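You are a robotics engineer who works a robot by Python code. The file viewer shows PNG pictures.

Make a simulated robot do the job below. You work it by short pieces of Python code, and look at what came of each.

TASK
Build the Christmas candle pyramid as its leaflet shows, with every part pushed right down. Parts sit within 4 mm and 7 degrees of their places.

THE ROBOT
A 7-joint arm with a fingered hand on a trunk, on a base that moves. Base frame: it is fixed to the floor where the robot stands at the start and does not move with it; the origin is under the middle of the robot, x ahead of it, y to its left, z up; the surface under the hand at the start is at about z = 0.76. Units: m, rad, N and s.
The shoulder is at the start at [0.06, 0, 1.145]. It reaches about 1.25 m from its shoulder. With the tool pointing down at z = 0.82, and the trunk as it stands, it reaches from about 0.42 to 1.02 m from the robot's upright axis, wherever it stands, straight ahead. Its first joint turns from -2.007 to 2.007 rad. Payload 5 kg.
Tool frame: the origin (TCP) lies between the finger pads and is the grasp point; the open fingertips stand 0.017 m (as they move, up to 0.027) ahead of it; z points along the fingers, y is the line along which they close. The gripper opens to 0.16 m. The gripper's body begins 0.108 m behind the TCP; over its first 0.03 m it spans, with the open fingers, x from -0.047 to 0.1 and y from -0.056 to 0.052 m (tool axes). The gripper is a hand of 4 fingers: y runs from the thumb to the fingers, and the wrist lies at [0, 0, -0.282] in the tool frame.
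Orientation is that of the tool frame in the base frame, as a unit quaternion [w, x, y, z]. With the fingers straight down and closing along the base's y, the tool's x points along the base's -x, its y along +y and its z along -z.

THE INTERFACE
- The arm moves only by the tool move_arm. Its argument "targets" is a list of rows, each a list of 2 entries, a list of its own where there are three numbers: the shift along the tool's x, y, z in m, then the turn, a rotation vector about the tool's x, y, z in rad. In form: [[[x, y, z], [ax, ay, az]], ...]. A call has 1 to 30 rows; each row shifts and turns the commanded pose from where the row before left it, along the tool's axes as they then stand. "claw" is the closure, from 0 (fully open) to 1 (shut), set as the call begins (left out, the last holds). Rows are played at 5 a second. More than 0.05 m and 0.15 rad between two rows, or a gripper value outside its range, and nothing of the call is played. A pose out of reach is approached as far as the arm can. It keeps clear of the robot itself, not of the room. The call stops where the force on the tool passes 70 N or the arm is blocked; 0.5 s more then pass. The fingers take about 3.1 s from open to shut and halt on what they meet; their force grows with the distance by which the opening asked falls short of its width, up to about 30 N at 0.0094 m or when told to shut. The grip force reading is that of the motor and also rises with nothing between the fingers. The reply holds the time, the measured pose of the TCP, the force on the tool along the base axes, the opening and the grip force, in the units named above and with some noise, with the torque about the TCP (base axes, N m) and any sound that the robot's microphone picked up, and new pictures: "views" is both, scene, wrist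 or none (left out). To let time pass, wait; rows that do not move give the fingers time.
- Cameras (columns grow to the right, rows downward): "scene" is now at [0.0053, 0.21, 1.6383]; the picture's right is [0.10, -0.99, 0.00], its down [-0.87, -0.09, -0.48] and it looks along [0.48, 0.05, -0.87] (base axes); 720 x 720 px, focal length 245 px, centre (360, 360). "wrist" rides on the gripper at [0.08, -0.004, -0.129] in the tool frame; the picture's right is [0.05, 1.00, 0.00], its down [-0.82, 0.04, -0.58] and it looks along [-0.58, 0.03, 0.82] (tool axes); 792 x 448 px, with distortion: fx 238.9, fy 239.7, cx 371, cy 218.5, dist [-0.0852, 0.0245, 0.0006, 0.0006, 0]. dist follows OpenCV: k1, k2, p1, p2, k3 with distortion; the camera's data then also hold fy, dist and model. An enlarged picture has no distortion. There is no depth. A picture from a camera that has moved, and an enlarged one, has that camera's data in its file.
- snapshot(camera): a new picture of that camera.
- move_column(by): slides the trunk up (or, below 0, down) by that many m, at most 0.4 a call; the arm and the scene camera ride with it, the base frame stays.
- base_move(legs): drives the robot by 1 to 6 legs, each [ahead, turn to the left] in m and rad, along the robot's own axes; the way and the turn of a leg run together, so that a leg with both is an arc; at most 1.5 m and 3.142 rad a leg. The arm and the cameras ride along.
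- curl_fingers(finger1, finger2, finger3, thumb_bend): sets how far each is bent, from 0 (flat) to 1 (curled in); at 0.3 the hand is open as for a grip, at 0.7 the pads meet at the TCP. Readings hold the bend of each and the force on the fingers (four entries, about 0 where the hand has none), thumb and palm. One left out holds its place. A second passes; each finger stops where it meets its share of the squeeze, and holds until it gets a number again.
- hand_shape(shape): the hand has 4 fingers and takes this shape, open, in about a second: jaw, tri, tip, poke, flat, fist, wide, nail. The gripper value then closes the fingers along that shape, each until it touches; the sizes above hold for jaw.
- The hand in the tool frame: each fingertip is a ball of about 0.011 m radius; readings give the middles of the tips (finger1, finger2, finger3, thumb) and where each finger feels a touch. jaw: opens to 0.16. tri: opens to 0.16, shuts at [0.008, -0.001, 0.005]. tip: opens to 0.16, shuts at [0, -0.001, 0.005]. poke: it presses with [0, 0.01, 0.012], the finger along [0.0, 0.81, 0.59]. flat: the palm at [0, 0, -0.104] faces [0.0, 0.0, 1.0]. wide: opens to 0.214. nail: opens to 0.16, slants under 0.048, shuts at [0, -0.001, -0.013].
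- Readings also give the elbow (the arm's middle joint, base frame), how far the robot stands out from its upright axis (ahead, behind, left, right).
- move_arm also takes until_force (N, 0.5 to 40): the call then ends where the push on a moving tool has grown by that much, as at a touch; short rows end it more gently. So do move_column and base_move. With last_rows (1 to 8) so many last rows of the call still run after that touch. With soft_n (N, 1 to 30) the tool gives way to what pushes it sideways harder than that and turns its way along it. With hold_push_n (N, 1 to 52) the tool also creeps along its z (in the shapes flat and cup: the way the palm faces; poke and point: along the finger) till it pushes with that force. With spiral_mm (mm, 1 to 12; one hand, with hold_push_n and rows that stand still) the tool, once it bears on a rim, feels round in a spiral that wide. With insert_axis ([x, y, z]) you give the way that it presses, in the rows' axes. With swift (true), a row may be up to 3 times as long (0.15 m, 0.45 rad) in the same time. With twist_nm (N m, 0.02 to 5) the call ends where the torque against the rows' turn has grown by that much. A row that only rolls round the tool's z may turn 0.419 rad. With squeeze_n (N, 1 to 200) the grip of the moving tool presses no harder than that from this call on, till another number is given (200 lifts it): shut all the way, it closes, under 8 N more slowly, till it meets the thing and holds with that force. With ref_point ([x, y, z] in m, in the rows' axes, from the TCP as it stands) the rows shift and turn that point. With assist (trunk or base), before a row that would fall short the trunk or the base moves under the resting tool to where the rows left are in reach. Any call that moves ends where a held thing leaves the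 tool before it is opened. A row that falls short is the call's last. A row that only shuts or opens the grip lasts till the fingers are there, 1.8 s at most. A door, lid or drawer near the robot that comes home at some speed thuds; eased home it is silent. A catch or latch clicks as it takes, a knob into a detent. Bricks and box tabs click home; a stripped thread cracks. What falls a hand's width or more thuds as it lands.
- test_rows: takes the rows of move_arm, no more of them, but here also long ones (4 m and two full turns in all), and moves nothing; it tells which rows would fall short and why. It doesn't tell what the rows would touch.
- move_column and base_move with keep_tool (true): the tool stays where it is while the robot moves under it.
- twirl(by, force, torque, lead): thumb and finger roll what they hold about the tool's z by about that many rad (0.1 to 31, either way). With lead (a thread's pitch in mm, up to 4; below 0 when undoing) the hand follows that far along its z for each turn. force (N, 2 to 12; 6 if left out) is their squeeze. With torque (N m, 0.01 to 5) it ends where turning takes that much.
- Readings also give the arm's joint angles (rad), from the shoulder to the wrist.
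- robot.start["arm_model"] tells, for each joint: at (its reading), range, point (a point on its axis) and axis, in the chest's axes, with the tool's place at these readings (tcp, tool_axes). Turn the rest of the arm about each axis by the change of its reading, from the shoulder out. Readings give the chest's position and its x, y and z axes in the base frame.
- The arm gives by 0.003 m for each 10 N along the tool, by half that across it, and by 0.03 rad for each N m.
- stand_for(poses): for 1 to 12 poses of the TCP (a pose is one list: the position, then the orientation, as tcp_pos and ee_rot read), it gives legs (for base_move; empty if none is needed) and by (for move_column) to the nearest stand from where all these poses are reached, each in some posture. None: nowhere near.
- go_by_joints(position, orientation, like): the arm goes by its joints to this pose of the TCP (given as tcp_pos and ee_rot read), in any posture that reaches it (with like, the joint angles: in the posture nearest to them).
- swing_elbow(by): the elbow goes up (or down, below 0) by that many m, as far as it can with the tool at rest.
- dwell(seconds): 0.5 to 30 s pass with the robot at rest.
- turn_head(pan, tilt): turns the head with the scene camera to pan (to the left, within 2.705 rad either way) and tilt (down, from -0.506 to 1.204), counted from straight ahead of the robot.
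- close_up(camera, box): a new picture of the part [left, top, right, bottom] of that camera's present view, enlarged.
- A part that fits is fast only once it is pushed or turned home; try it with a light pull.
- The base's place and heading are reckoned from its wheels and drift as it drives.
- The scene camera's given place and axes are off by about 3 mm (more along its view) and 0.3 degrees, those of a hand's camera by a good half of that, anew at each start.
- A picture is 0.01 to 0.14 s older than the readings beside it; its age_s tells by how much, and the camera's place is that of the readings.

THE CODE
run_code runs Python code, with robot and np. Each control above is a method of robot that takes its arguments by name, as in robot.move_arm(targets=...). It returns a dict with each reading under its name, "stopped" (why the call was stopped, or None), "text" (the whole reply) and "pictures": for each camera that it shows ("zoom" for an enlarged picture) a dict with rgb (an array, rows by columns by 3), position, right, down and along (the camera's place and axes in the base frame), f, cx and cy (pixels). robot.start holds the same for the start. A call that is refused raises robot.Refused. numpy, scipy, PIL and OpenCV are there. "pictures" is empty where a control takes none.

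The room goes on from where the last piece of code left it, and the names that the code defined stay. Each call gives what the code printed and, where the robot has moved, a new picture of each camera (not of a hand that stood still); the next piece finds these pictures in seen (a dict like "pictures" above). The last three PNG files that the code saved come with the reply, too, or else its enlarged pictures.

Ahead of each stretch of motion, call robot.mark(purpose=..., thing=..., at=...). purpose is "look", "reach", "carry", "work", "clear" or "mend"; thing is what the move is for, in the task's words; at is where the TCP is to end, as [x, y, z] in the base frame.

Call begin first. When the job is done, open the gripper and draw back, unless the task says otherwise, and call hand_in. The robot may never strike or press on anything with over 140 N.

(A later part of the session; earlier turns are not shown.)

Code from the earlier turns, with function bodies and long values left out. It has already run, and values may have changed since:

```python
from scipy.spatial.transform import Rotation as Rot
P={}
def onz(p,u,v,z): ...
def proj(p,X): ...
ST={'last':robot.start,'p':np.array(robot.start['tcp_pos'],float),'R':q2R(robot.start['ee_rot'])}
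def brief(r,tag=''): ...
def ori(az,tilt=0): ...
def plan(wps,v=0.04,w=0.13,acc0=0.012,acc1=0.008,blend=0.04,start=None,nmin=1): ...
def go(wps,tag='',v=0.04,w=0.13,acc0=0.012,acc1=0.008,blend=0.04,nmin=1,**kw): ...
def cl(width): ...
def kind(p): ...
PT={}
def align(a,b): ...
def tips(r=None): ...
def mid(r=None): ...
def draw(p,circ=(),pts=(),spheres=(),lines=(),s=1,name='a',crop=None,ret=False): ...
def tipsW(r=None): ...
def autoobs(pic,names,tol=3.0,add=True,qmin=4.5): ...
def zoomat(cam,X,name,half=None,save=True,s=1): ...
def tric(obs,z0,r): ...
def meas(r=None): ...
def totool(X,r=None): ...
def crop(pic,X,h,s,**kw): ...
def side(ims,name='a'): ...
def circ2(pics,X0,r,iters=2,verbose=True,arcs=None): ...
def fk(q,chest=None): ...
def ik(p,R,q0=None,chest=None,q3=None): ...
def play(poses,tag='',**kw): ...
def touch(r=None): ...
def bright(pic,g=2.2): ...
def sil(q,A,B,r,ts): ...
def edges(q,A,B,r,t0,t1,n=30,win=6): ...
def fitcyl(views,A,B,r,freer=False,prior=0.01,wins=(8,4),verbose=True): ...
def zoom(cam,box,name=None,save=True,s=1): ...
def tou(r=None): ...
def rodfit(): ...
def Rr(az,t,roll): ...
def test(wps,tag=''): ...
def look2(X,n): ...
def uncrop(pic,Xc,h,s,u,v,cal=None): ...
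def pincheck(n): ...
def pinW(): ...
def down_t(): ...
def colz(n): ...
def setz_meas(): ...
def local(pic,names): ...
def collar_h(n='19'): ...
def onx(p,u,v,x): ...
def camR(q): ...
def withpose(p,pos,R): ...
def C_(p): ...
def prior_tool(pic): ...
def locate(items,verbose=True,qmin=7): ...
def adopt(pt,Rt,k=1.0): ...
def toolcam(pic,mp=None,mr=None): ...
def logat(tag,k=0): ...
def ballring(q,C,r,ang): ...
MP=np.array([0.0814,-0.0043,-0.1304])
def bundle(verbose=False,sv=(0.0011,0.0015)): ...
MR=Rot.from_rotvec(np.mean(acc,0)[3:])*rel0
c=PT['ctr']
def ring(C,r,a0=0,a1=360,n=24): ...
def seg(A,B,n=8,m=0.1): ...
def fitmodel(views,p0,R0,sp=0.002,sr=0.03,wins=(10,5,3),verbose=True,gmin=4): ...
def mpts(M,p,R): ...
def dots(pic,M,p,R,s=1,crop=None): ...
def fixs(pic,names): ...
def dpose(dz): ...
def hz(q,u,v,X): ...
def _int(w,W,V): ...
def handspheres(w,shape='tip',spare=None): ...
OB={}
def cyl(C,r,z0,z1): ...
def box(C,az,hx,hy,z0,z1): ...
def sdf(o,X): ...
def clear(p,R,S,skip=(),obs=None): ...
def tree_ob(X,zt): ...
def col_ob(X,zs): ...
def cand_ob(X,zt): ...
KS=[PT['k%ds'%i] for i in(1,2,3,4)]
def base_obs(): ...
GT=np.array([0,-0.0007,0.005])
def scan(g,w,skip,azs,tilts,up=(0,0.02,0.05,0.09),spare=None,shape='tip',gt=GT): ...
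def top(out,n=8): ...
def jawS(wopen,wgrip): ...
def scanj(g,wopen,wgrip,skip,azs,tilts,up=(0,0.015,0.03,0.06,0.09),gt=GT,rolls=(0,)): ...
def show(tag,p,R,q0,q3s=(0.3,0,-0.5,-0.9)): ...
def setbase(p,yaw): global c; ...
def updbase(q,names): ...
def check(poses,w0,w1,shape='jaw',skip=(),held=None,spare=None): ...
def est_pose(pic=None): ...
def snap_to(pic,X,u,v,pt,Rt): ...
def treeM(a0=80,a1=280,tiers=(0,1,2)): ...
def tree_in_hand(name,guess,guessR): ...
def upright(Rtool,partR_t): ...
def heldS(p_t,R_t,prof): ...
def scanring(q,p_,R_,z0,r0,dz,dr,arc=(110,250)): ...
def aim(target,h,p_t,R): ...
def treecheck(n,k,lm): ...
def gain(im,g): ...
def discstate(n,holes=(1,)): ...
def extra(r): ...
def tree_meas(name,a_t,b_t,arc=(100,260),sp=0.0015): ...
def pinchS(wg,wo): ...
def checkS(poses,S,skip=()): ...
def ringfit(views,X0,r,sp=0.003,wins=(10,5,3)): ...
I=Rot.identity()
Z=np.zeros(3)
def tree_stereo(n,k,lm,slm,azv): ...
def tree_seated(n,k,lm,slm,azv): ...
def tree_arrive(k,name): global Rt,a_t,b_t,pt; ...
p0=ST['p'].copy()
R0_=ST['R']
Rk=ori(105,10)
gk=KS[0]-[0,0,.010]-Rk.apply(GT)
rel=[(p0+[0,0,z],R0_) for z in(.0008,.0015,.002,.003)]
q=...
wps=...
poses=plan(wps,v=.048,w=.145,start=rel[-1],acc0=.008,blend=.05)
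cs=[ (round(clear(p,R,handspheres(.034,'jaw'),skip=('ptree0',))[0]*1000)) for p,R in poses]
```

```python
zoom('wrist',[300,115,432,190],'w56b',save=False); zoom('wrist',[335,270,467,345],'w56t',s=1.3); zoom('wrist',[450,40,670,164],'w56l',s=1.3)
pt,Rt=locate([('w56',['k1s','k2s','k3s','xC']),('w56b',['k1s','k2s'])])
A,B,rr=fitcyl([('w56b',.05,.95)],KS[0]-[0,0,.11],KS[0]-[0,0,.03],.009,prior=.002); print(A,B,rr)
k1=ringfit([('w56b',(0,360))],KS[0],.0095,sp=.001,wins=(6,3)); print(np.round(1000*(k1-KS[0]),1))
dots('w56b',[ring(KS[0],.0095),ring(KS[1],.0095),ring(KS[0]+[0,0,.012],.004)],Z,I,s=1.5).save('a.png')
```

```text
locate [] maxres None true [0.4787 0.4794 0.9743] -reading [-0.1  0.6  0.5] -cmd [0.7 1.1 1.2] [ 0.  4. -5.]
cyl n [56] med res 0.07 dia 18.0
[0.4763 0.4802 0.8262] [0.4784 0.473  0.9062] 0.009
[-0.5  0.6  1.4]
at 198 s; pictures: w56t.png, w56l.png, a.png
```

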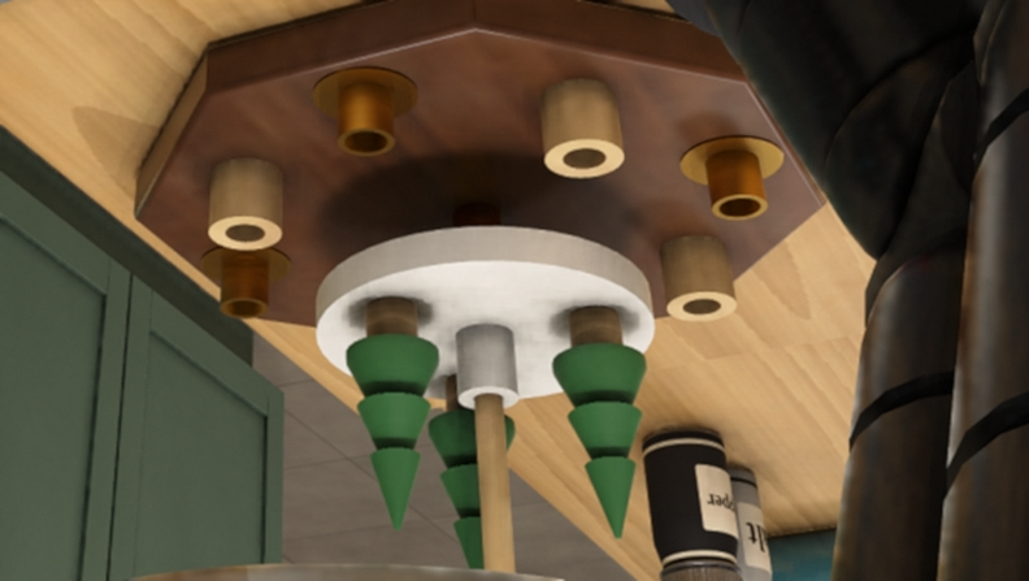

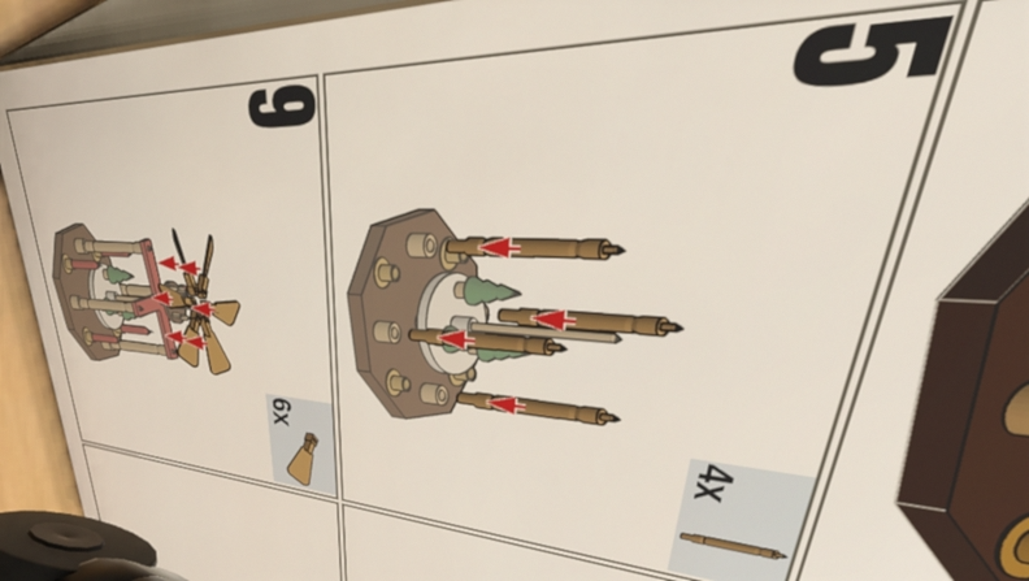

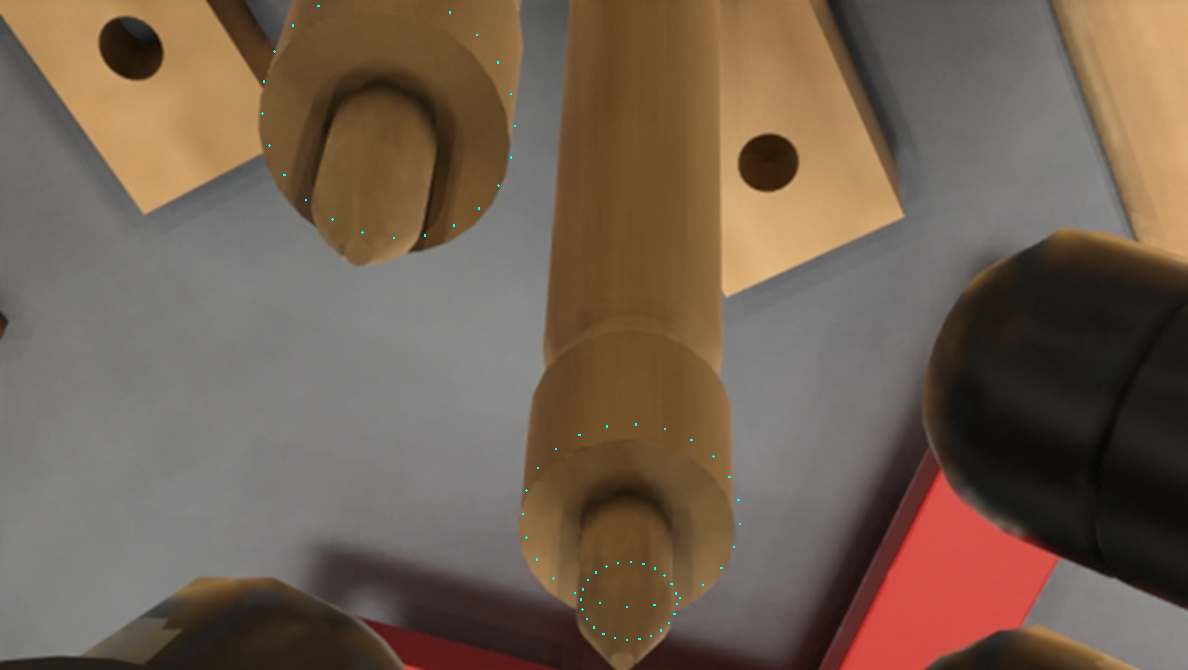

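```python
def silh(q,A,B,r,n=8,sides=(1,-1)):
    A=np.array(A,float);B=np.array(B,float);a=(B-A)/np.linalg.norm(B-A);d=q['position']-A;d-=a*(d@a);L=np.linalg.norm(d);d/=L;e=np.cross(a,d)
    return [seg(A+o,B+o,n,0) for o in [r*(r/L*d+s_*np.sqrt(1-(r/L)**2)*e) for s_ in sides]]
def locate2(items,wins=(14,8,4,3),gmin=1.5,show=True,sp=.001,sr=.002):
    """items: [(pic, fn(q)->list of (points,tangents) in base frame)]"""
    p,R=prior_tool(items[0][0]); V=[]
    for pic,fn in items:
        q=withpose(P[pic],p+R.apply(MP),R*MR); V.append((q,[(m[0]-p,m[1]) for m in fn(q)]))
    a,B=fitmodel(V,p,I,sp=sp,sr=sr,wins=wins,gmin=gmin)
    pt=p+B.inv().apply(p-a);Rt=B.inv()*R
    for pic,_ in items: P[pic]=withpose(P[pic],pt+Rt.apply(MP),Rt*MR)
    print('true',pt,'-reading',np.round(1000*(pt-meas()[0]),1),'-cmd',np.round(1000*(pt-ST['p']),1),np.round(1000*(Rt*ST['R'].inv()).as_rotvec()))
    if show: side([dots(pic,fn(P[pic]),Z,I,s=1) for pic,fn in items])
    return pt,Rt
def colM(ks):
    def fn(q):
        M=[]
        for k in ks: M+=[ring(KS[k],.0095,n=28)]+silh(q,KS[k]+[0,0,.004],KS[k]+[0,0,.011],.004,3)+silh(q,KS[k]-[0,0,.11],KS[k]-[0,0,.035],.009,5)
        return M
    return fn
pt,Rt=locate2([('w56b',colM([0,1])),('w56',lambda q: colM([1,2])(q)+[ring(PT['xC'],.0056,n=12)])])
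```

```text
fit n [71, 97] of [88, 100] med px 0.36
true [0.4788 0.4807 0.9739] -reading [-0.   1.9  0.1] -cmd [0.8 2.4 0.8] [-1.  4. -5.]
at 198 s; pictures: a.png
```

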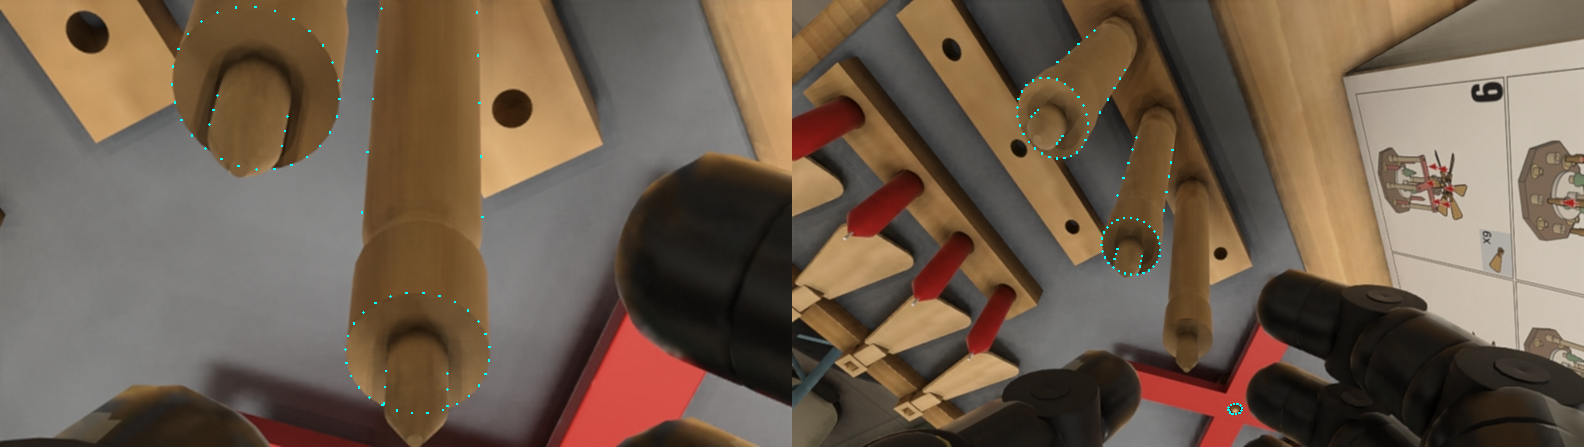

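```python
adopt(pt,Rt,.75)
robot.mark(purpose='reach',thing='column',at=gk.tolist())
go([(gk+[0,0,.02],Rk),(gk,Rk)],'down col0',v=.014,acc0=.006,acc1=.004,blend=.01,squeeze_n=25)
zoom('wrist',[300,130,432,205],'w57b',save=False)
brief(robot.curl_fingers(finger2=.75,thumb_bend=.75),'pinch'); print(touch(),tips())
zoom('wrist',[300,130,432,205],'w57c',save=False)
side([draw('w57b',ret=True),draw('w57c',ret=True)])
```

```text
down col0 t 199.5 tcp [0.4791 0.4774 0.9303] err_mm [ 1.1 -0.9 -0.8] rot_mrad [-0. -5. -5.] F [0.2, -0.2, 0.5] Tq [-0.02, 0.01, 0.01] w 0.0344 gf 0.1 ff [0.0, 0.0, 0.0, 0.0, 0.0, 0.0] stop None
pinch t 200.7 tcp [0.4791 0.4775 0.9306] err_mm [ 1.1 -0.8 -0.5] rot_mrad [ 3. -7. -3.] F [-0.9, -0.2, 0.4] Tq [0.01, 0.03, 0.0] w 0.0353 gf 12.8 ff [0.0, 12.7, 0.0, 0.1, 12.8, 0.0] stop None
 [-, [0.0001, 0.0164, 0.0055], -, [0.0004, -0.0033, 0.0035]] (array([0.0001, 0.0235, 0.0062]), array([-0.0002, -0.0122,  0.0029]))
at 201 s; pictures: scene, wrist, a.png
```

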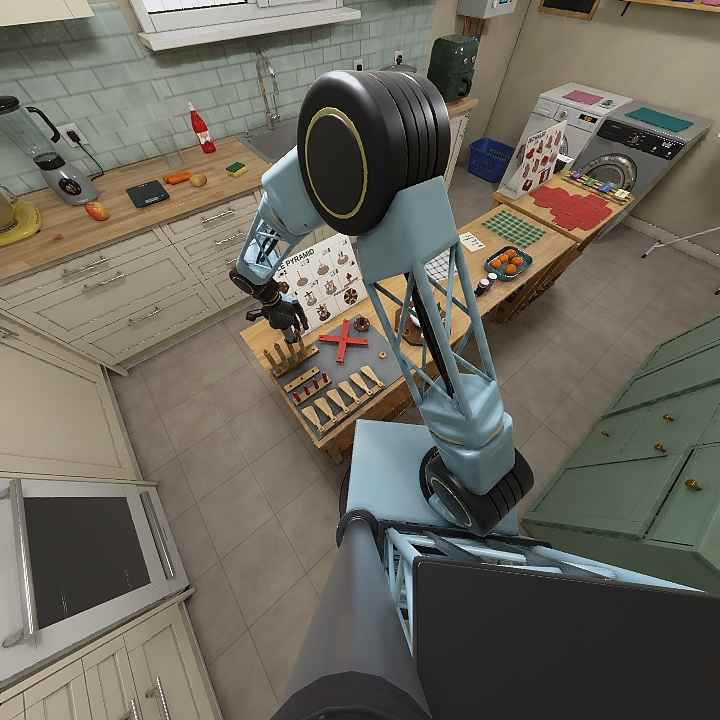

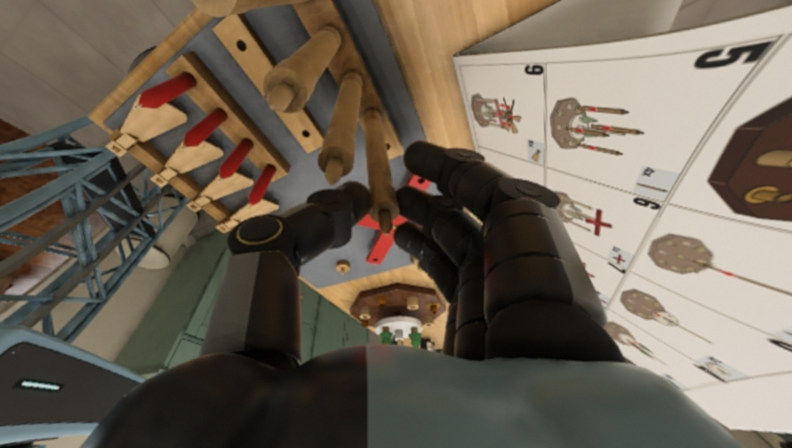

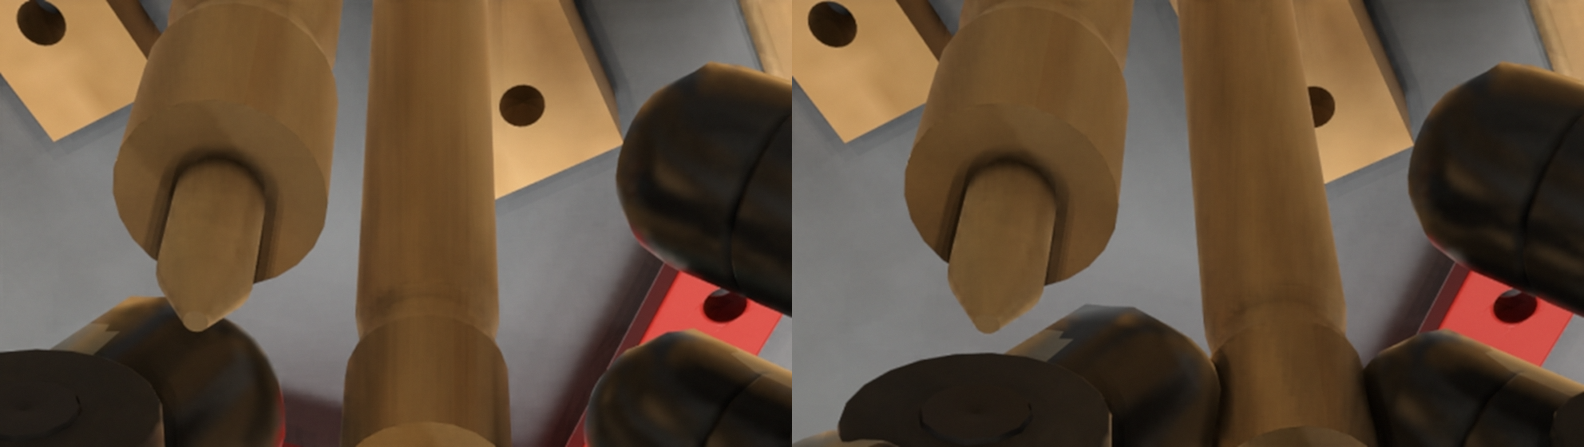

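```python
zoom('wrist',[240,20,500,227],'w57',save=False); zoomat('scene',[.45,.49,.87],'s57',half=40,save=False)
pt,Rt=locate2([('w57c',colM([1])),('w57',colM([1,2]))],show=False)
t_=tou(); ctr_t=(t_[1]+t_[3])/2; topc=pt+Rt.apply(ctr_t); print('grip centre',topc,np.round(1000*(topc-KS[0]),1))
foot=np.r_[KS[0][:2],.785]
A,B,rr=fitcyl([('w57',.1,.85),('s57',.1,.7)],foot,topc,.009,prior=.002); print(A,B,np.round(1000*(A-foot),1),np.round(1000*(B-topc),1),np.rad2deg(np.arccos((B-A)[2]/np.linalg.norm(B-A))))
side([dots('w57',silh(P['w57'],A,B,.009),Z,I,s=1.5),dots('s57',silh(C_('s57'),A,B,.009),Z,I,s=1)])
```

```text
fit n [27, 83] of [44, 88] med px 0.31
true [0.478  0.4782 0.9299] -reading [-1.1  0.7 -0.7] -cmd [ 0.  -0.2 -1.2] [-5. -4. -4.]
grip centre [0.4845 0.4793 0.9255] [  7.    2.  -10.7]
cyl n [60, 60] med res 0.48 dia 18.0
[0.4772 0.4773 0.785 ] [0.4856 0.4794 0.9254] [-0.3 -0.1  0. ] [ 1.1  0.1 -0.1] 3.517030708989721
at 201 s; pictures: a.png
```

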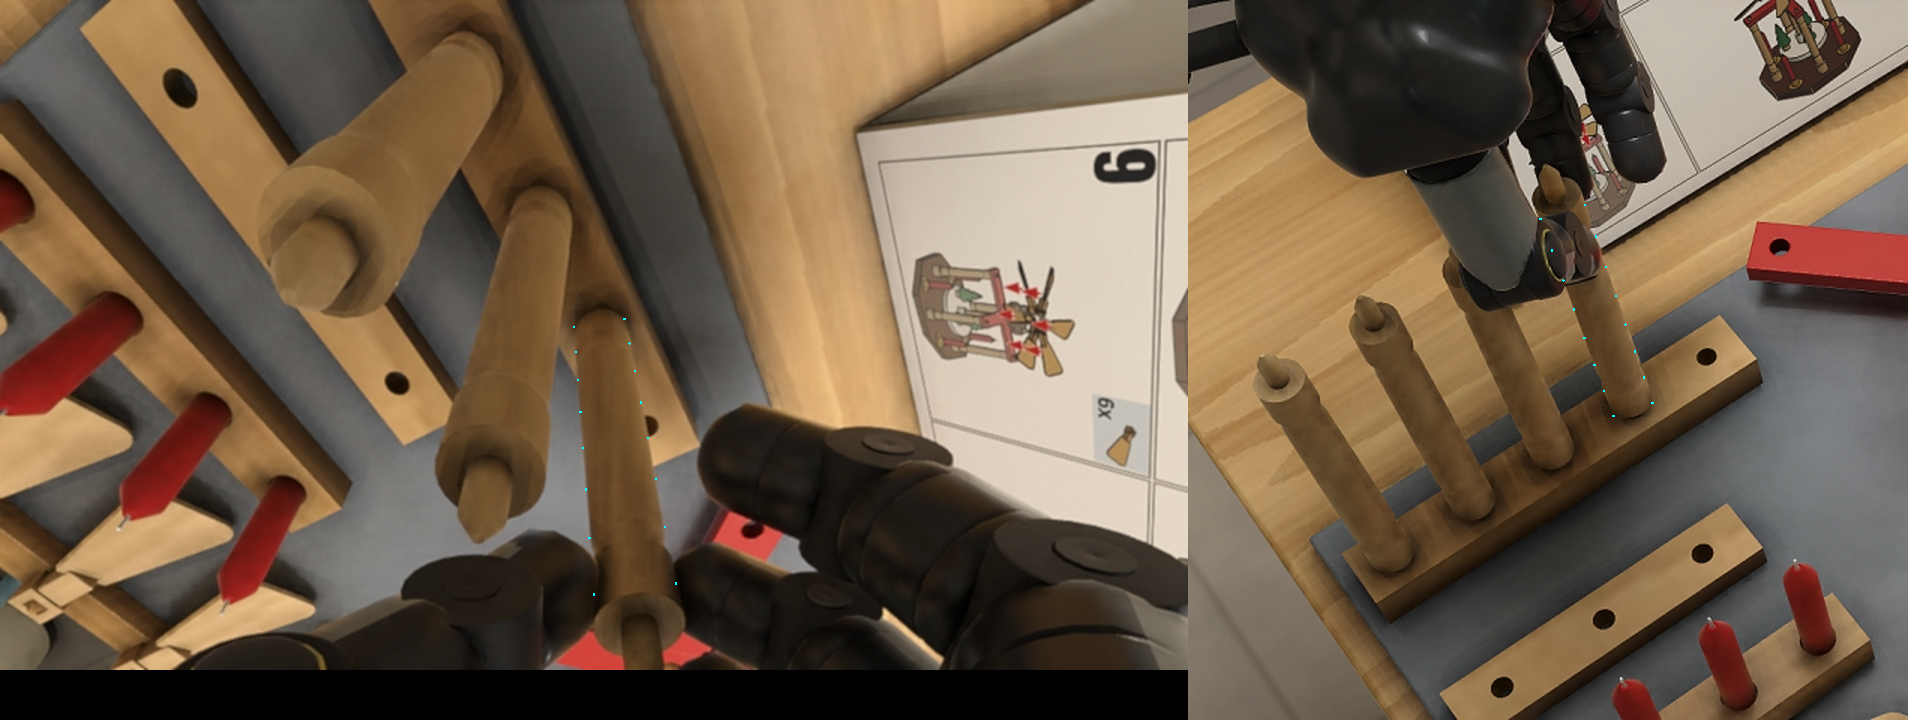

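```python
ax=(B-A)/np.linalg.norm(B-A); colR_t=Rt.inv()*align([0,0,1],ax); sh_t=Rt.inv().apply(A+ax*.005-pt)   # lower shoulder
def colS(sh_t,colR_t): return heldS(sh_t,colR_t,[(z,.0095) for z in np.arange(0,.14,.008)]+[(z,.007) for z in(-.008,-.016)])
del OB['col0']
def carry_col(sname,az,via,piv=None,h=.036):
    p0,R0_=ST['p'].copy(),ST['R']; Ru=upright(R0_,colR_t)
    s0=p0+R0_.apply(sh_t)
    first=[(s0+[0,0,z]-Rq.apply(sh_t),Rq) for z,Rq in((.0003,Rot.from_rotvec((Ru*R0_.inv()).as_rotvec()*.4)*R0_),(.001,Rot.from_rotvec((Ru*R0_.inv()).as_rotvec()*.85)*R0_),(.003,Ru),(.007,Ru),(.012,Ru),(.017,Ru),(.022,Ru),(.027,Ru))]
    Rf=upright(ori(az,10),colR_t); T=PT[sname]
    W=[(s0+[0,0,.05],Ru)]+[(np.array(x),upright(ori(a,10),colR_t)) for x,a in via]+[(T+[0,0,h+.035],Rf),(T+[0,0,h],Rf)]
    return first,plan([(x-R.apply(sh_t),R) for x,R in W],v=.045,w=.12,start=first[-1],acc0=.01,blend=.04)
first,poses=carry_col('sF',60,[((.53,.42,.875),100),((.72,.21,.885),78),((.80,.07,.88),64)])
S=np.vstack([pinchS(.02,.034),colS(sh_t,colR_t)])
print([ (round(clear(p,R,S,skip=('racks',))[0]*1000),clear(p,R,S,skip=('racks',))[1]) for p,R in first+poses],len(poses))
q=None
for p_,R_ in poses[::5]+poses[-1:]:
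    q,e=ik(p_,R_,q); print(np.round(p_,3),np.round(q,2),round(e,4))
```

```text
[(2, 'mat'), (3, 'mat'), (5, 'mat'), (9, 'mat'), (13, 'col1'), (14, 'col1'), (16, 'col1'), (18, 'col1'), (20, 'col1'), (28, 'col1'), (49, 'col1'), (51, 'cross'), (52, 'cross'), (55, 'cross'), (56, 'cross'), (37, 'hub'), (28, 'hub'), (50, 'hub'), (81, 'hub'), (87, 'base'), (71, 'base'), (57, 'ptree1'), (45, 'ptree1'), (37, 'disc'), (26, 'disc'), (18, 'base'), (13, 'base')] 19
[0.47  0.476 0.964] [-0.74  0.56  0.26  1.84 -0.42  0.87  1.  ] 0.0
[0.57  0.367 1.017] [-0.5   0.49  0.26  1.82 -0.38  0.95  0.91] 0.0
[0.718 0.201 1.024] [-0.18  0.58  0.26  1.64 -0.38  1.03  0.86] 0.0
[0.787 0.022 1.012] [ 0.08  0.66  0.26  1.53 -0.4   1.06  0.87] 0.0
[0.785 0.006 0.979] [ 0.1   0.69  0.26  1.55 -0.42  1.01  0.88] 0.0
at 201 s; pictures: none, as the robot has not moved
```

```python
robot.mark(purpose='carry',thing='column',at=(poses[-1][0]-[0,0,.036]).tolist())
r=play(first,'lift col0',until_force=4)
if not r['stopped']:
    r=play(poses,'carry col0'); print(touch())
    zoomat('wrist',PT['sF']+[0,0,.01],'w58b',s=1.3); zoom('wrist',[230,10,510,168],'w58c',save=False); zoomat('scene',c+[0,0,0.05],'s58',s=1.2)
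```

```text
lift col0 t 202.8 tcp [0.4674 0.4735 0.9569] err_mm [-1.7 -3.3 -1. ] rot_mrad [-1. -2.  3.] F [0.6, 0.2, -1.0] Tq [0.01, -0.02, 0.0] w 0.0353 gf 12.6 ff [0.0, 12.7, 0.1, 0.0, 12.7, 0.0] stop None
carry col0 t 207.1 tcp [0.7881 0.0049 0.977 ] err_mm [ 2.7 -1.1 -1.8] rot_mrad [-3. -4.  2.] F [-0.5, 0.8, 0.3] Tq [-0.02, 0.01, -0.03] w 0.0351 gf 12.5 ff [0.0, 12.7, 0.0, 0.0, 12.7, 0.0] stop None
 [-, [-0.0004, 0.0161, 0.0051], -, [0.0009, -0.0019, 0.0043]]
at 207 s; pictures: scene, wrist, w58b.png, s58.png
```

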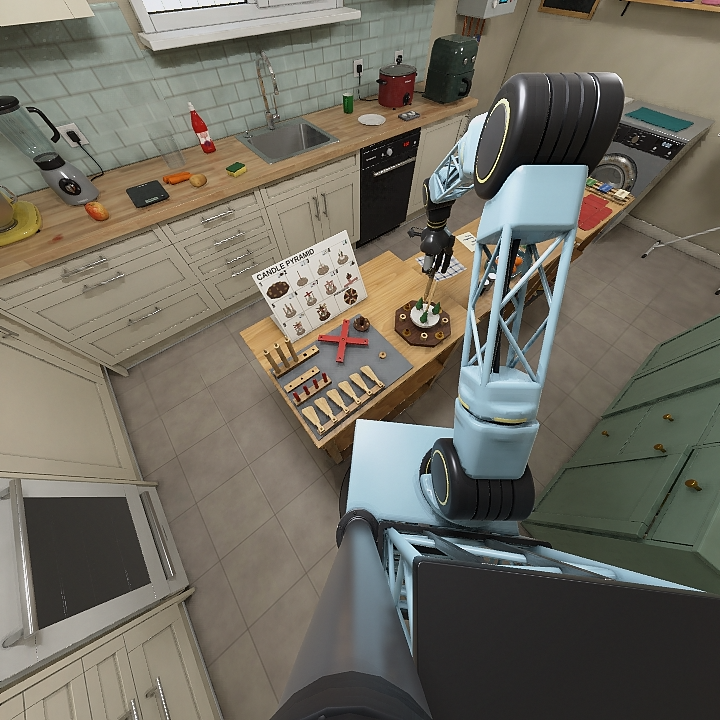

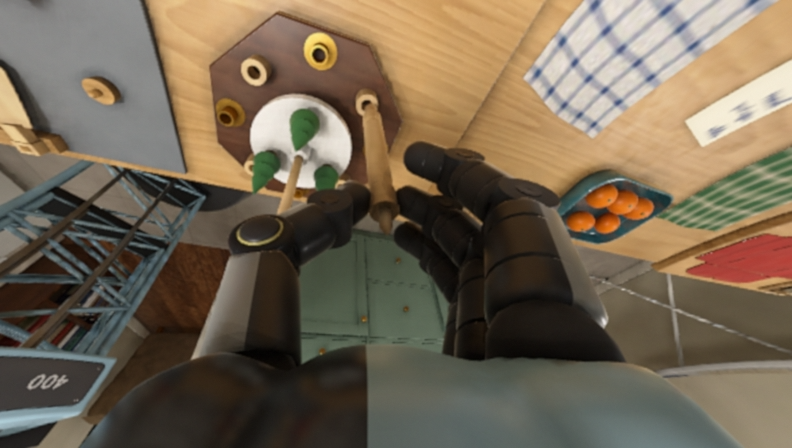

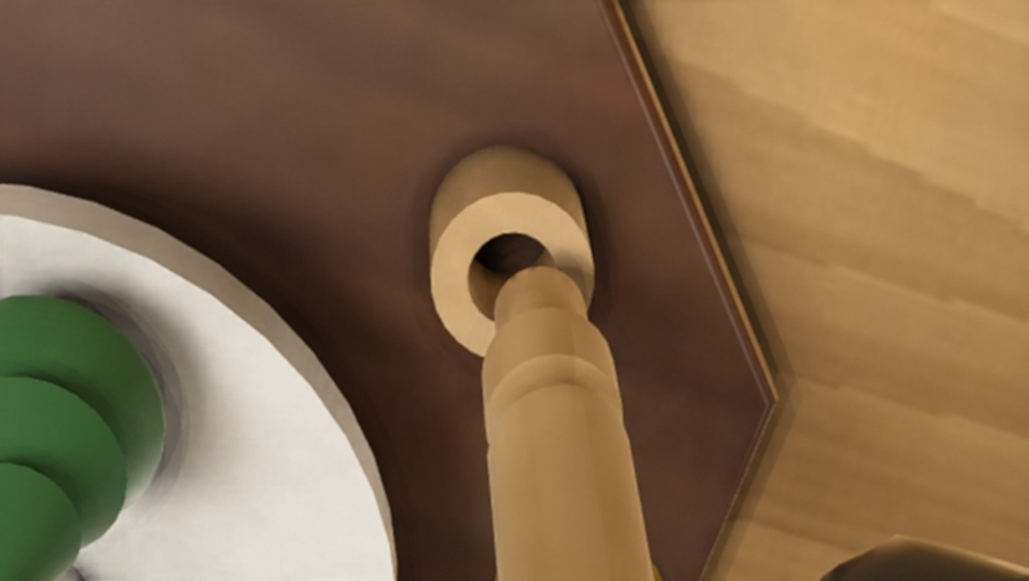

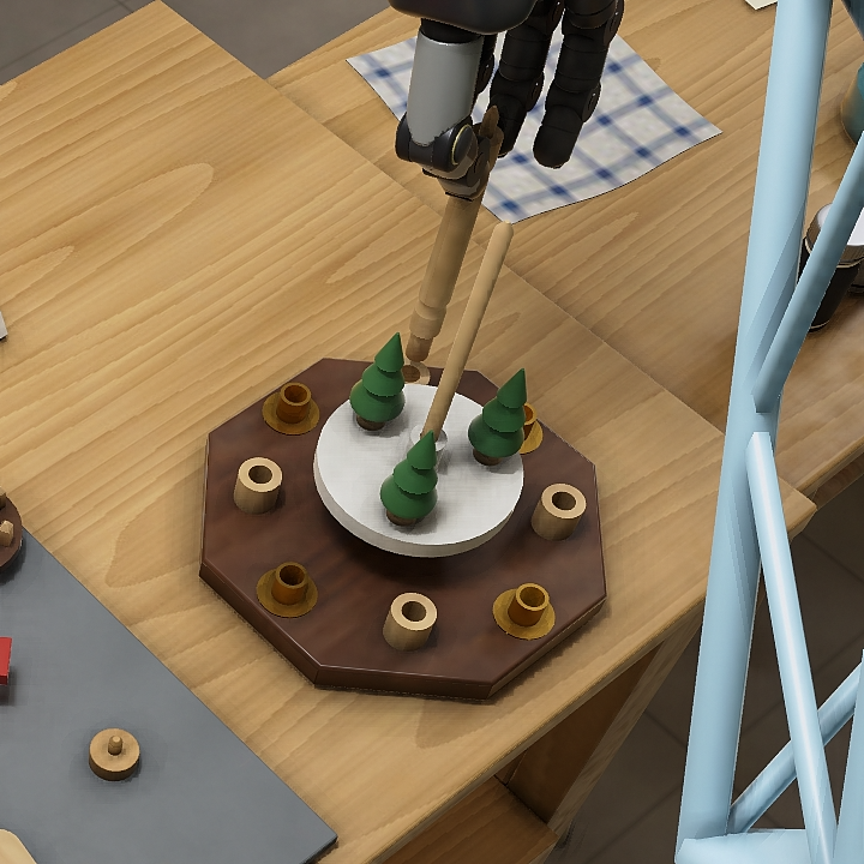

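```python
print(fixs('s58',['sN','sL','sR','cNL','cNR','cFL']))
zoom('wrist',[310,125,442,200],'w58d',save=False)
pt,Rt=locate([('w58c',['sL','cFL','cNL']),('w58b',['sF']),('w58d',[])])
s0=pt+Rt.apply(sh_t); up=(Rt*colR_t).apply([0,0,1])
A,B,rr=fitcyl([('w58b',.2,.5),('w58d',.3,.8),('s58',.2,.75)],s0,s0+up*.146,.009,prior=.004,wins=(20,10,4)); up2=(B-A)/np.linalg.norm(B-A); print(A,np.round(1000*(A-s0),1),up2)
Rc_=align([0,0,1],up2)
def Mcol(q,A,up2): return silh(q,A+up2*.03,A+up2*.11,.009,6)+silh(q,A-up2*.016,A-up2*.002,.0068,4)
side([dots('w58b',Mcol(P['w58b'],A,up2)+[ring(A,.0095),ring(A-up2*.02,.0068),ring(PT['sF'],.007)],Z,I,s=3,crop=(A-up2*.01,330)),dots('s58',Mcol(P['s58'],A,up2)+[ring(A,.0095),ring(A-up2*.02,.0068),ring(PT['sF'],.007)],Z,I,s=8,crop=(A-up2*.01,330))])
```

```text
[[-0.3, 0.4], [-0.3, 0.4], [-0.3, 0.4], [-0.4, 0.4], [-0.3, 0.4], [-0.3, 0.4]]
locate ['sL', 'cFL', 'sF'] maxres 0.3 true [0.7888 0.0059 0.9774] -reading [0.7 1.  0.4] -cmd [ 3.4 -0.1 -1.4] [-3. -2.  1.]
cyl n [23, 52, 54] med res 0.26 dia 18.0
[0.7959 0.0001 0.8377] [ 0.4 -0.8  0. ] [-0.0075  0.013   0.9999]
at 207 s; pictures: a.png
```

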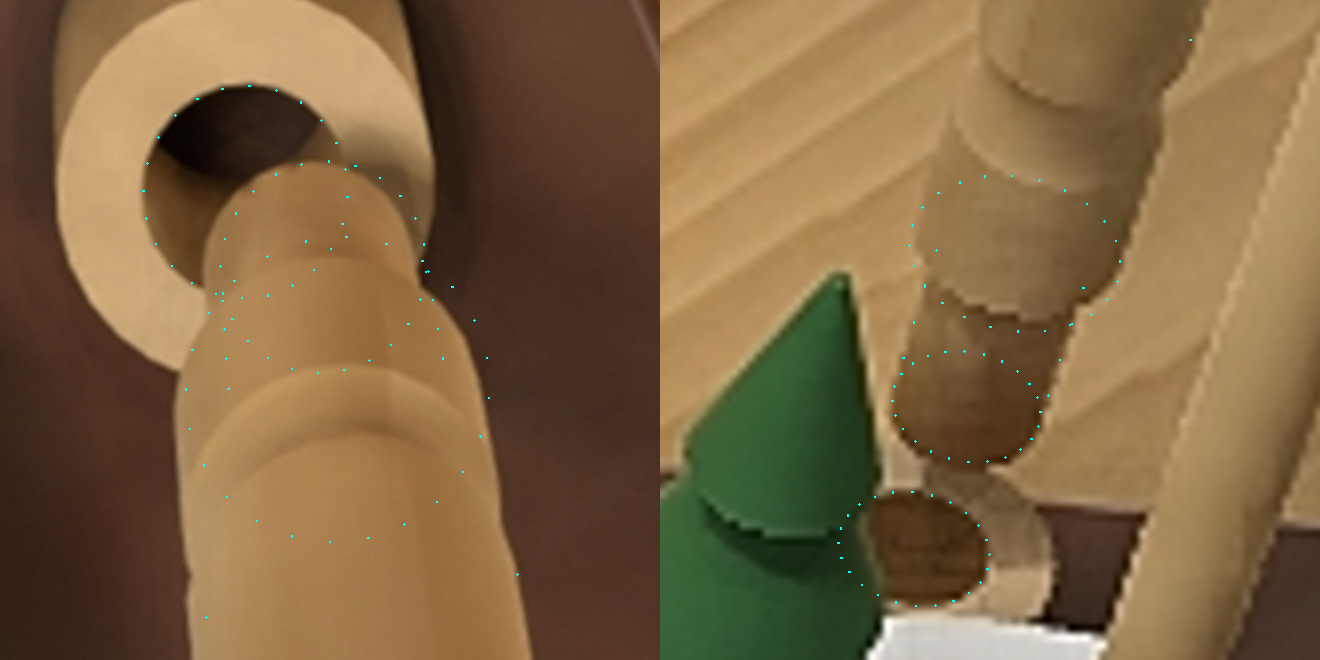

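```python
PINL=.022
def colmodel(q,E,Rc,body=(.055,.125),foot=True,half=75):
    """model in the column's frame (origin: pin end) as seen from camera q"""
    ql=dict(position=Rc.inv().apply(q['position']-E)); a=np.rad2deg(np.arctan2(ql['position'][1],ql['position'][0]))
    M=silh(ql,[0,0,body[0]],[0,0,body[1]],.009,10) if body else []
    if foot: M+=[ring([0,0,0],.0068,a-half,a+half,24),ring([0,0,PINL],.0095,a-half,a+half,12)]+silh(ql,[0,0,.001],[0,0,.010],.0068,4)+silh(ql,[0,0,PINL+.002],[0,0,PINL+.012],.0095,4)
    return M
def colfit(views,E,Rc,sp=.002,wins=(10,5,3),show=True):
    V=[(C_(pic),colmodel(C_(pic),E,Rc,**kw)) for pic,kw in views]
    E2,R2=fitmodel(V,E,Rc,sp=sp,sr=.02,wins=wins,gmin=1.5); R2=align([0,0,1],R2.apply([0,0,1]))
    if show: side([dots(pic,colmodel(C_(pic),E2,R2,**kw),E2,R2,s=s_,crop=(E2+[0,0,.008],230)) for pic,kw in views if kw.get('foot',True) for s_ in [2.5 if kind(P[pic])=='wrist' else 6]])
    return E2,R2
E,Rc_=colfit([('w58b',dict(body=(.055,.08))),('w58d',dict(foot=False)),('s58',{})],A-up2*.02,Rc_)
print(E,np.round(1000*(E-PT['sF']),1),Rc_.apply([0,0,1]))
for pic,a in(('w58b',60),('s58',165)): print(pic,scanring(C_(pic),E,Rc_,0,.0068,.0006,.0006,arc=(a-80,a+80)),scanring(C_(pic),E,Rc_,PINL,.0095,.003,.0003,arc=(a-70,a+70)))
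```

```text
fit n [71, 20, 71] of [72, 20, 72] med px 0.47
[0.7952 0.0004 0.8178] [ 3.3 -1.1 14.7] [0.0013 0.0079 1.    ]
w58b [7.3742 0.0002 0.0069] [5.4093 0.023  0.0095]
s58 [ 4.0437 -0.0002  0.0066] [3.2304 0.0226 0.0094]
at 207 s; pictures: a.png
```

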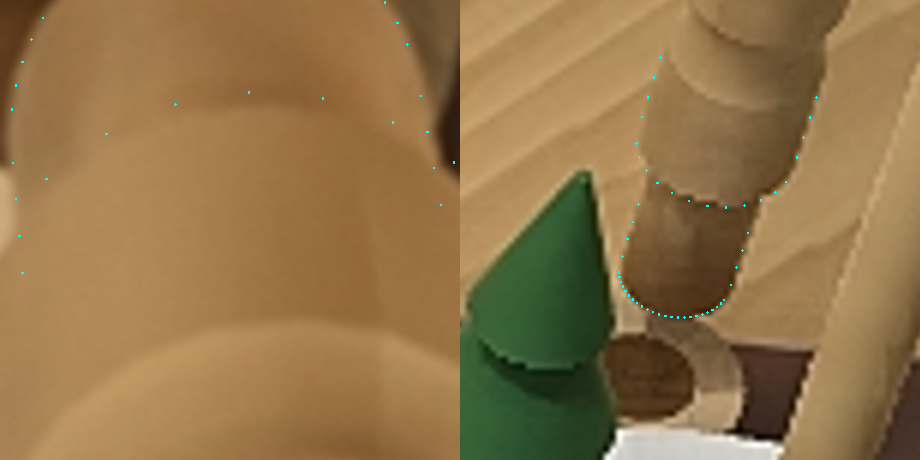

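```python
PINL=.023
def colfit(views,E,Rc,sp=.002,wins=(10,5,3),show=True,extraM=None):
    V=[(C_(pic),colmodel(C_(pic),E,Rc,**kw)) for pic,kw in views]
    E2,R2=fitmodel(V,E,Rc,sp=sp,sr=.02,wins=wins,gmin=1.5); R2=align([0,0,1],R2.apply([0,0,1]))
    if show: side([dots(pic,[(E2+R2.apply(m[0]),m[1]) for m in colmodel(C_(pic),E2,R2,**kw)]+(extraM or []),Z,I,s=(2.5 if pic[0]=='w' else 6),crop=(E2+[0,0,.005],200)) for pic,kw in views if kw.get('foot',True)])
    return E2,R2
def col_meas(n,sname,lm,slm,sp=.002,wins=(10,5,3),sbody=(.055,.125)):
    global end_t,colR_t
    T=PT[sname]
    zoomat('wrist',T+[0,0,.012],'w%sb'%n,save=False); zoom('wrist',[230,10,510,168],'w%sc'%n,save=False); zoom('wrist',[310,125,442,200],'w%sd'%n,save=False); zoomat('scene',c+[0,0,0.05],'s%s'%n,save=False)
    ds=fixs('s%s'%n,slm)
    pt,Rt=locate([('w%sc'%n,lm),('w%sb'%n,[]),('w%sd'%n,[])]); E0=pt+Rt.apply(end_t)
    E,Rc=colfit([('w%sb'%n,dict(body=(.055,.08))),('w%sd'%n,dict(foot=False)),('s%s'%n,dict(body=sbody))],E0,Rt*colR_t,sp=sp,wins=wins,extraM=[ring(T,.007),ring(T,.0135)])
    q=P['w%sb'%n]; a=np.rad2deg(np.arctan2(*(q['position']-T)[[1,0]]))
    T2=fitmodel([(q,[ring([0,0,0],.0135,a-120,a+120,30)])],T,I,sp=.0005,sr=1e-4,wins=(4,3),verbose=False)[0]
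    print('end vs model',np.round(1000*(E-E0),1),'socket resid',np.round(1000*(T2-T),1),'END-SOCKET',np.round(1000*(E-T),1),'up',np.round(Rc.apply([0,0,1]),4))
    end_t=Rt.inv().apply(E-pt); colR_t=Rt.inv()*Rc
    return E-T,pt,Rt
end_t=Rt.inv().apply(E-pt); colR_t=Rt.inv()*Rc_
adopt(pt,Rt,.7)
Rn=upright(ST['R'],colR_t); pn=aim(PT['sF'],.0025,end_t,Rn)
go([(pn,Rn)],'col0 near',v=0.006,acc0=.003,acc1=.002)
d,pt,Rt=col_meas(59,'sF',['sL','cFL','cNL'],['sN','sL','sR','cNL','cNR','cFL'],sp=.0007,wins=(5,3))
```

```text
col0 near t 208.3 tcp [0.7822 0.0035 0.965 ] err_mm [-3.  -2.2 -0.3] rot_mrad [ 1. -0. -1.] F [0.2, 0.5, -1.2] Tq [0.01, 0.01, 0.02] w 0.0351 gf 12.8 ff [0.0, 12.7, 0.0, 0.1, 12.6, 0.1] stop None
locate ['sL', 'cFL'] maxres 0.4 true [0.783  0.0061 0.9652] -reading [0.8 2.6 0.2] -cmd [-2.3  0.4 -0.1] [-0. -0. -1.]
fit n [72, 20, 70] of [72, 20, 72] med px 0.56
end vs model [ 0.1 -0.1  0.1] socket resid [-1.2 -3.5 -9. ] END-SOCKET [-2.2  0.3  2.5] up [-0.0008  0.0011  1.    ]
at 208 s; pictures: scene, wrist, a.png
```

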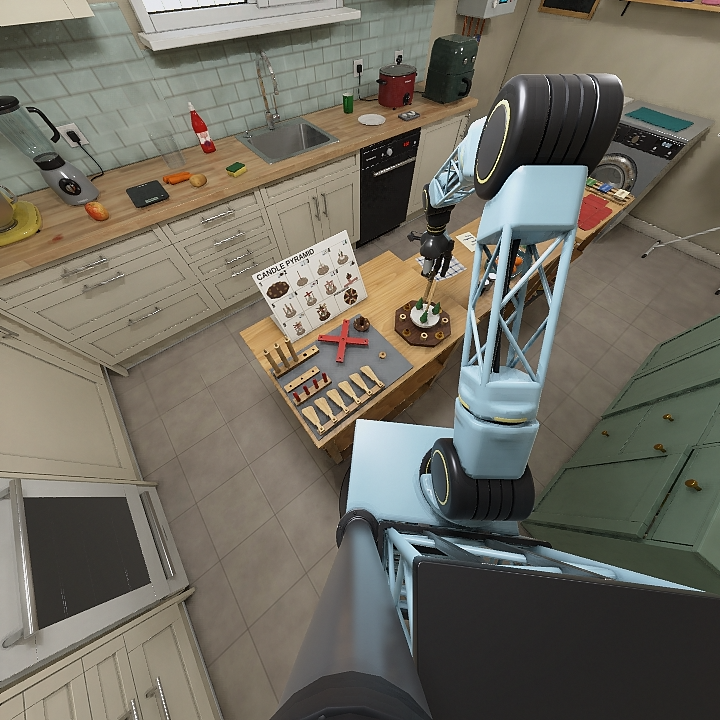

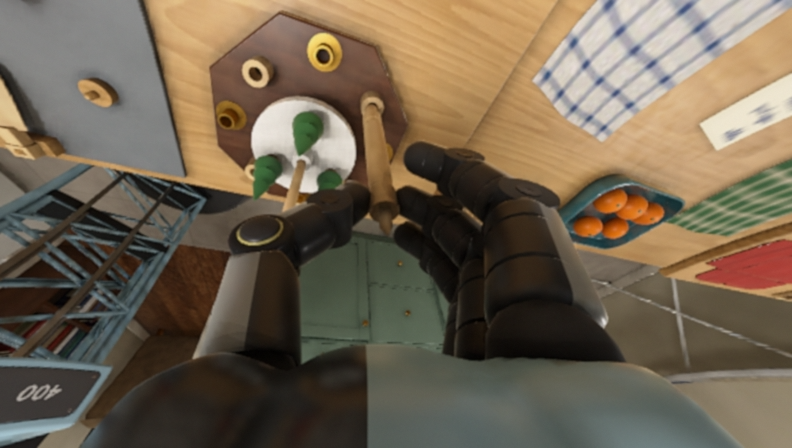

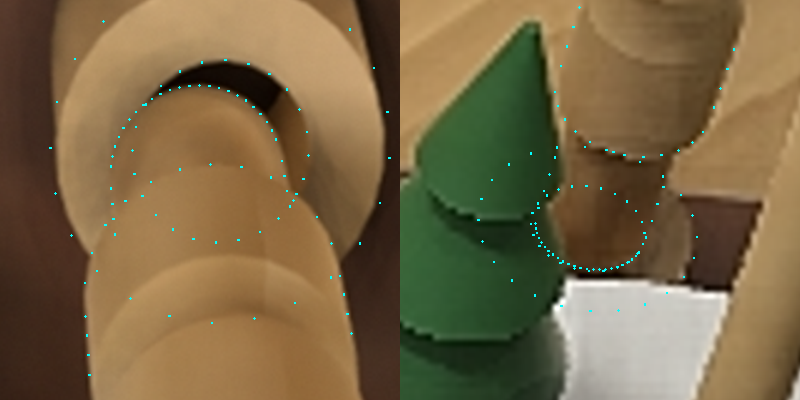

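```python
def col_meas(n,sname,lm,slm,sp=.002,wins=(10,5,3),sbody=(.055,.125),scene=True):
    global end_t,colR_t
    T=PT[sname]
    zoomat('wrist',T+[0,0,.012],'w%sb'%n,save=False); zoom('wrist',[230,10,510,168],'w%sc'%n,save=False); zoom('wrist',[310,125,442,200],'w%sd'%n,save=False); zoomat('scene',c+[0,0,0.05],'s%s'%n,save=False)
    ds=fixs('s%s'%n,slm)
    pt,Rt=locate([('w%sc'%n,lm),('w%sb'%n,[]),('w%sd'%n,[])]); E0=pt+Rt.apply(end_t)
    E,Rc=colfit([('w%sb'%n,dict(body=(.055,.08))),('w%sd'%n,dict(foot=False))]+[('s%s'%n,dict(body=sbody))]*scene,E0,Rt*colR_t,sp=sp,wins=wins,extraM=[ring(T,.007),ring(T,.013)])
    q=P['w%sb'%n]; a=np.rad2deg(np.arctan2(*(q['position']-T)[[1,0]]))
    T2=fitmodel([(q,[ring([0,0,0],.013,a-120,a+120,30),ring([0,0,0],.007,a-40,a+40,10)])],T,I,sp=.0005,sr=1e-4,wins=(4,3),verbose=False)[0]; T2=onz(q,*proj(q,T2),T[2])
    print('end vs model',np.round(1000*(E-E0),1),'socket resid',np.round(1000*(T2-T),1),'END-SOCKET',np.round(1000*(E-T),1),'up',np.round(Rc.apply([0,0,1]),4))
    end_t=Rt.inv().apply(E-pt); colR_t=Rt.inv()*Rc
    return E-(T+T2)/2,pt,Rt
def nudge(d,h,tag='nudge',k=1.0):
    p0=ST['p'].copy(); m=np.array([-d[0]*k,-d[1]*k,h-d[2]])
    return play([(p0+m*.6,ST['R']),(p0+m,ST['R'])],tag)
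nudge(d,.0015,k=.9)
d,pt,Rt=col_meas(60,'sF',['sL','cFL','cNL'],['sN','sL','sR','cNL','cNR','cFL'],sp=.0007,wins=(5,3))
```

```text
nudge t 209.0 tcp [0.7843 0.0045 0.9643] err_mm [-2.9 -1.  -0. ] rot_mrad [ 1. -0. -1.] F [-0.1, -0.3, -0.6] Tq [0.03, 0.0, 0.01] w 0.0351 gf 12.9 ff [0.0, 12.7, 0.0, 0.0, 12.7, 0.1] stop None
locate ['sL', 'cFL'] maxres 0.3 true [0.7849 0.006  0.9643] -reading [ 0.6  1.5 -0. ] -cmd [-2.3  0.5 -0. ] [ 0.  1. -1.]
fit n [70, 20, 68] of [72, 20, 72] med px 0.91
end vs model [ 0.1  0.2 -0.9] socket resid [-0.  -0.1  0. ] END-SOCKET [-0.3  0.4  0.6] up [-0.0013 -0.0013  1.    ]
at 209 s; pictures: scene, wrist, a.png
```

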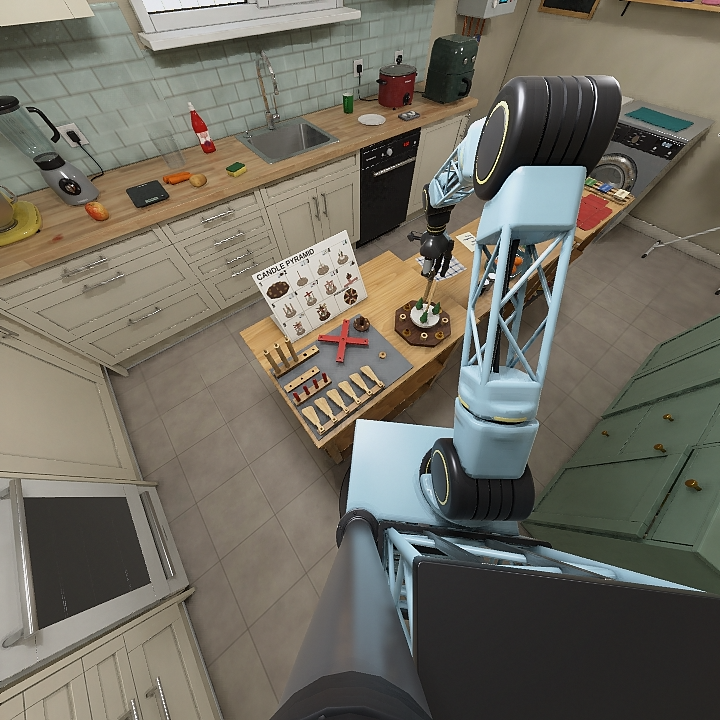

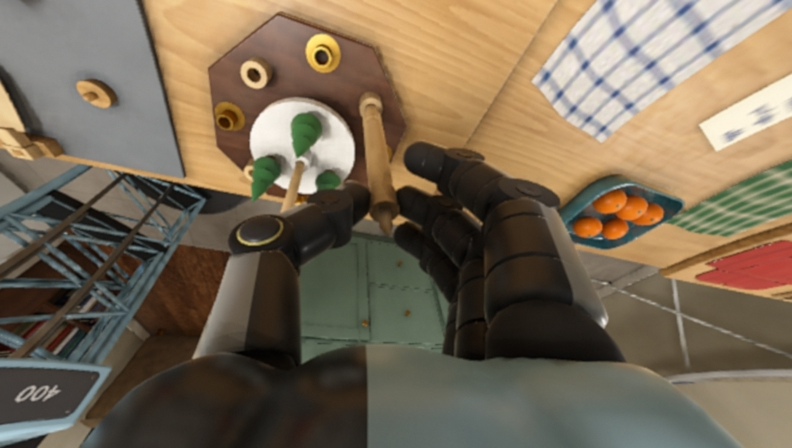

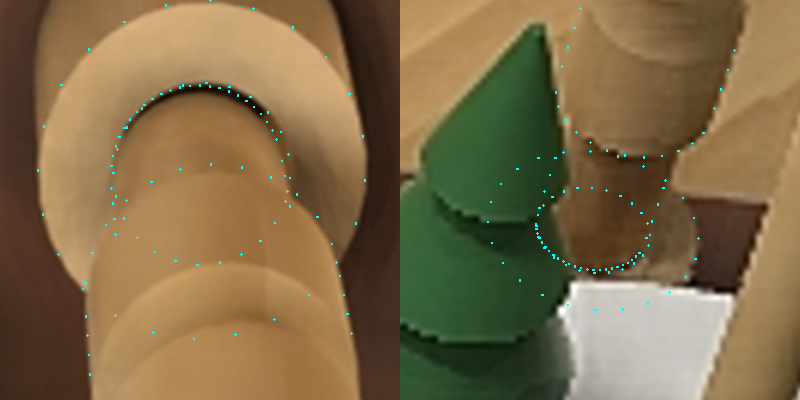

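```python
p0=ST['p'].copy(); R0_=ST['R']; d=np.array([.0003,-.00015,0])
poses=[(p0+d+[0,0,-z],R0_) for z in(.0006,.0014,.0024,.0036,.006,.009,.013,.017,.020,.0225,.024,.0255,.027)]
r=play(poses,'col0 in',until_force=3); print(np.round(1000*(ST['p']-p0),1),touch(),extra(r))
zoomat('wrist',PT['sF']+[0,0,.012],'w61b',save=False); zoomat('scene',c+[0,0,0.05],'s61',save=False)
side([crop('w61b',PT['sF']+[0,0,.005],230,2.5),crop('s61',PT['sF']+[0,0,.005],230,6)])
```

```text
col0 in t 212.1 tcp [0.7837 0.005  0.9419] err_mm [-3.8 -0.3  0. ] rot_mrad [ 1. -0. -1.] F [0.1, 0.0, 2.1] Tq [-0.01, -0.02, -0.02] w 0.0349 gf 13.1 ff [0.1, 13.2, 0.0, 0.1, 13.3, 0.0] stop stopped in row 13: the force on the tool changed by as much as was asked; the commanded pose now lies on the row's line, as far along as the tool got
[  0.3  -0.1 -22.4]  [-, [0.0007, 0.0161, 0.0049], -, [0.0002, -0.0025, 0.0045]] []
at 212 s; pictures: scene, wrist, a.png
```

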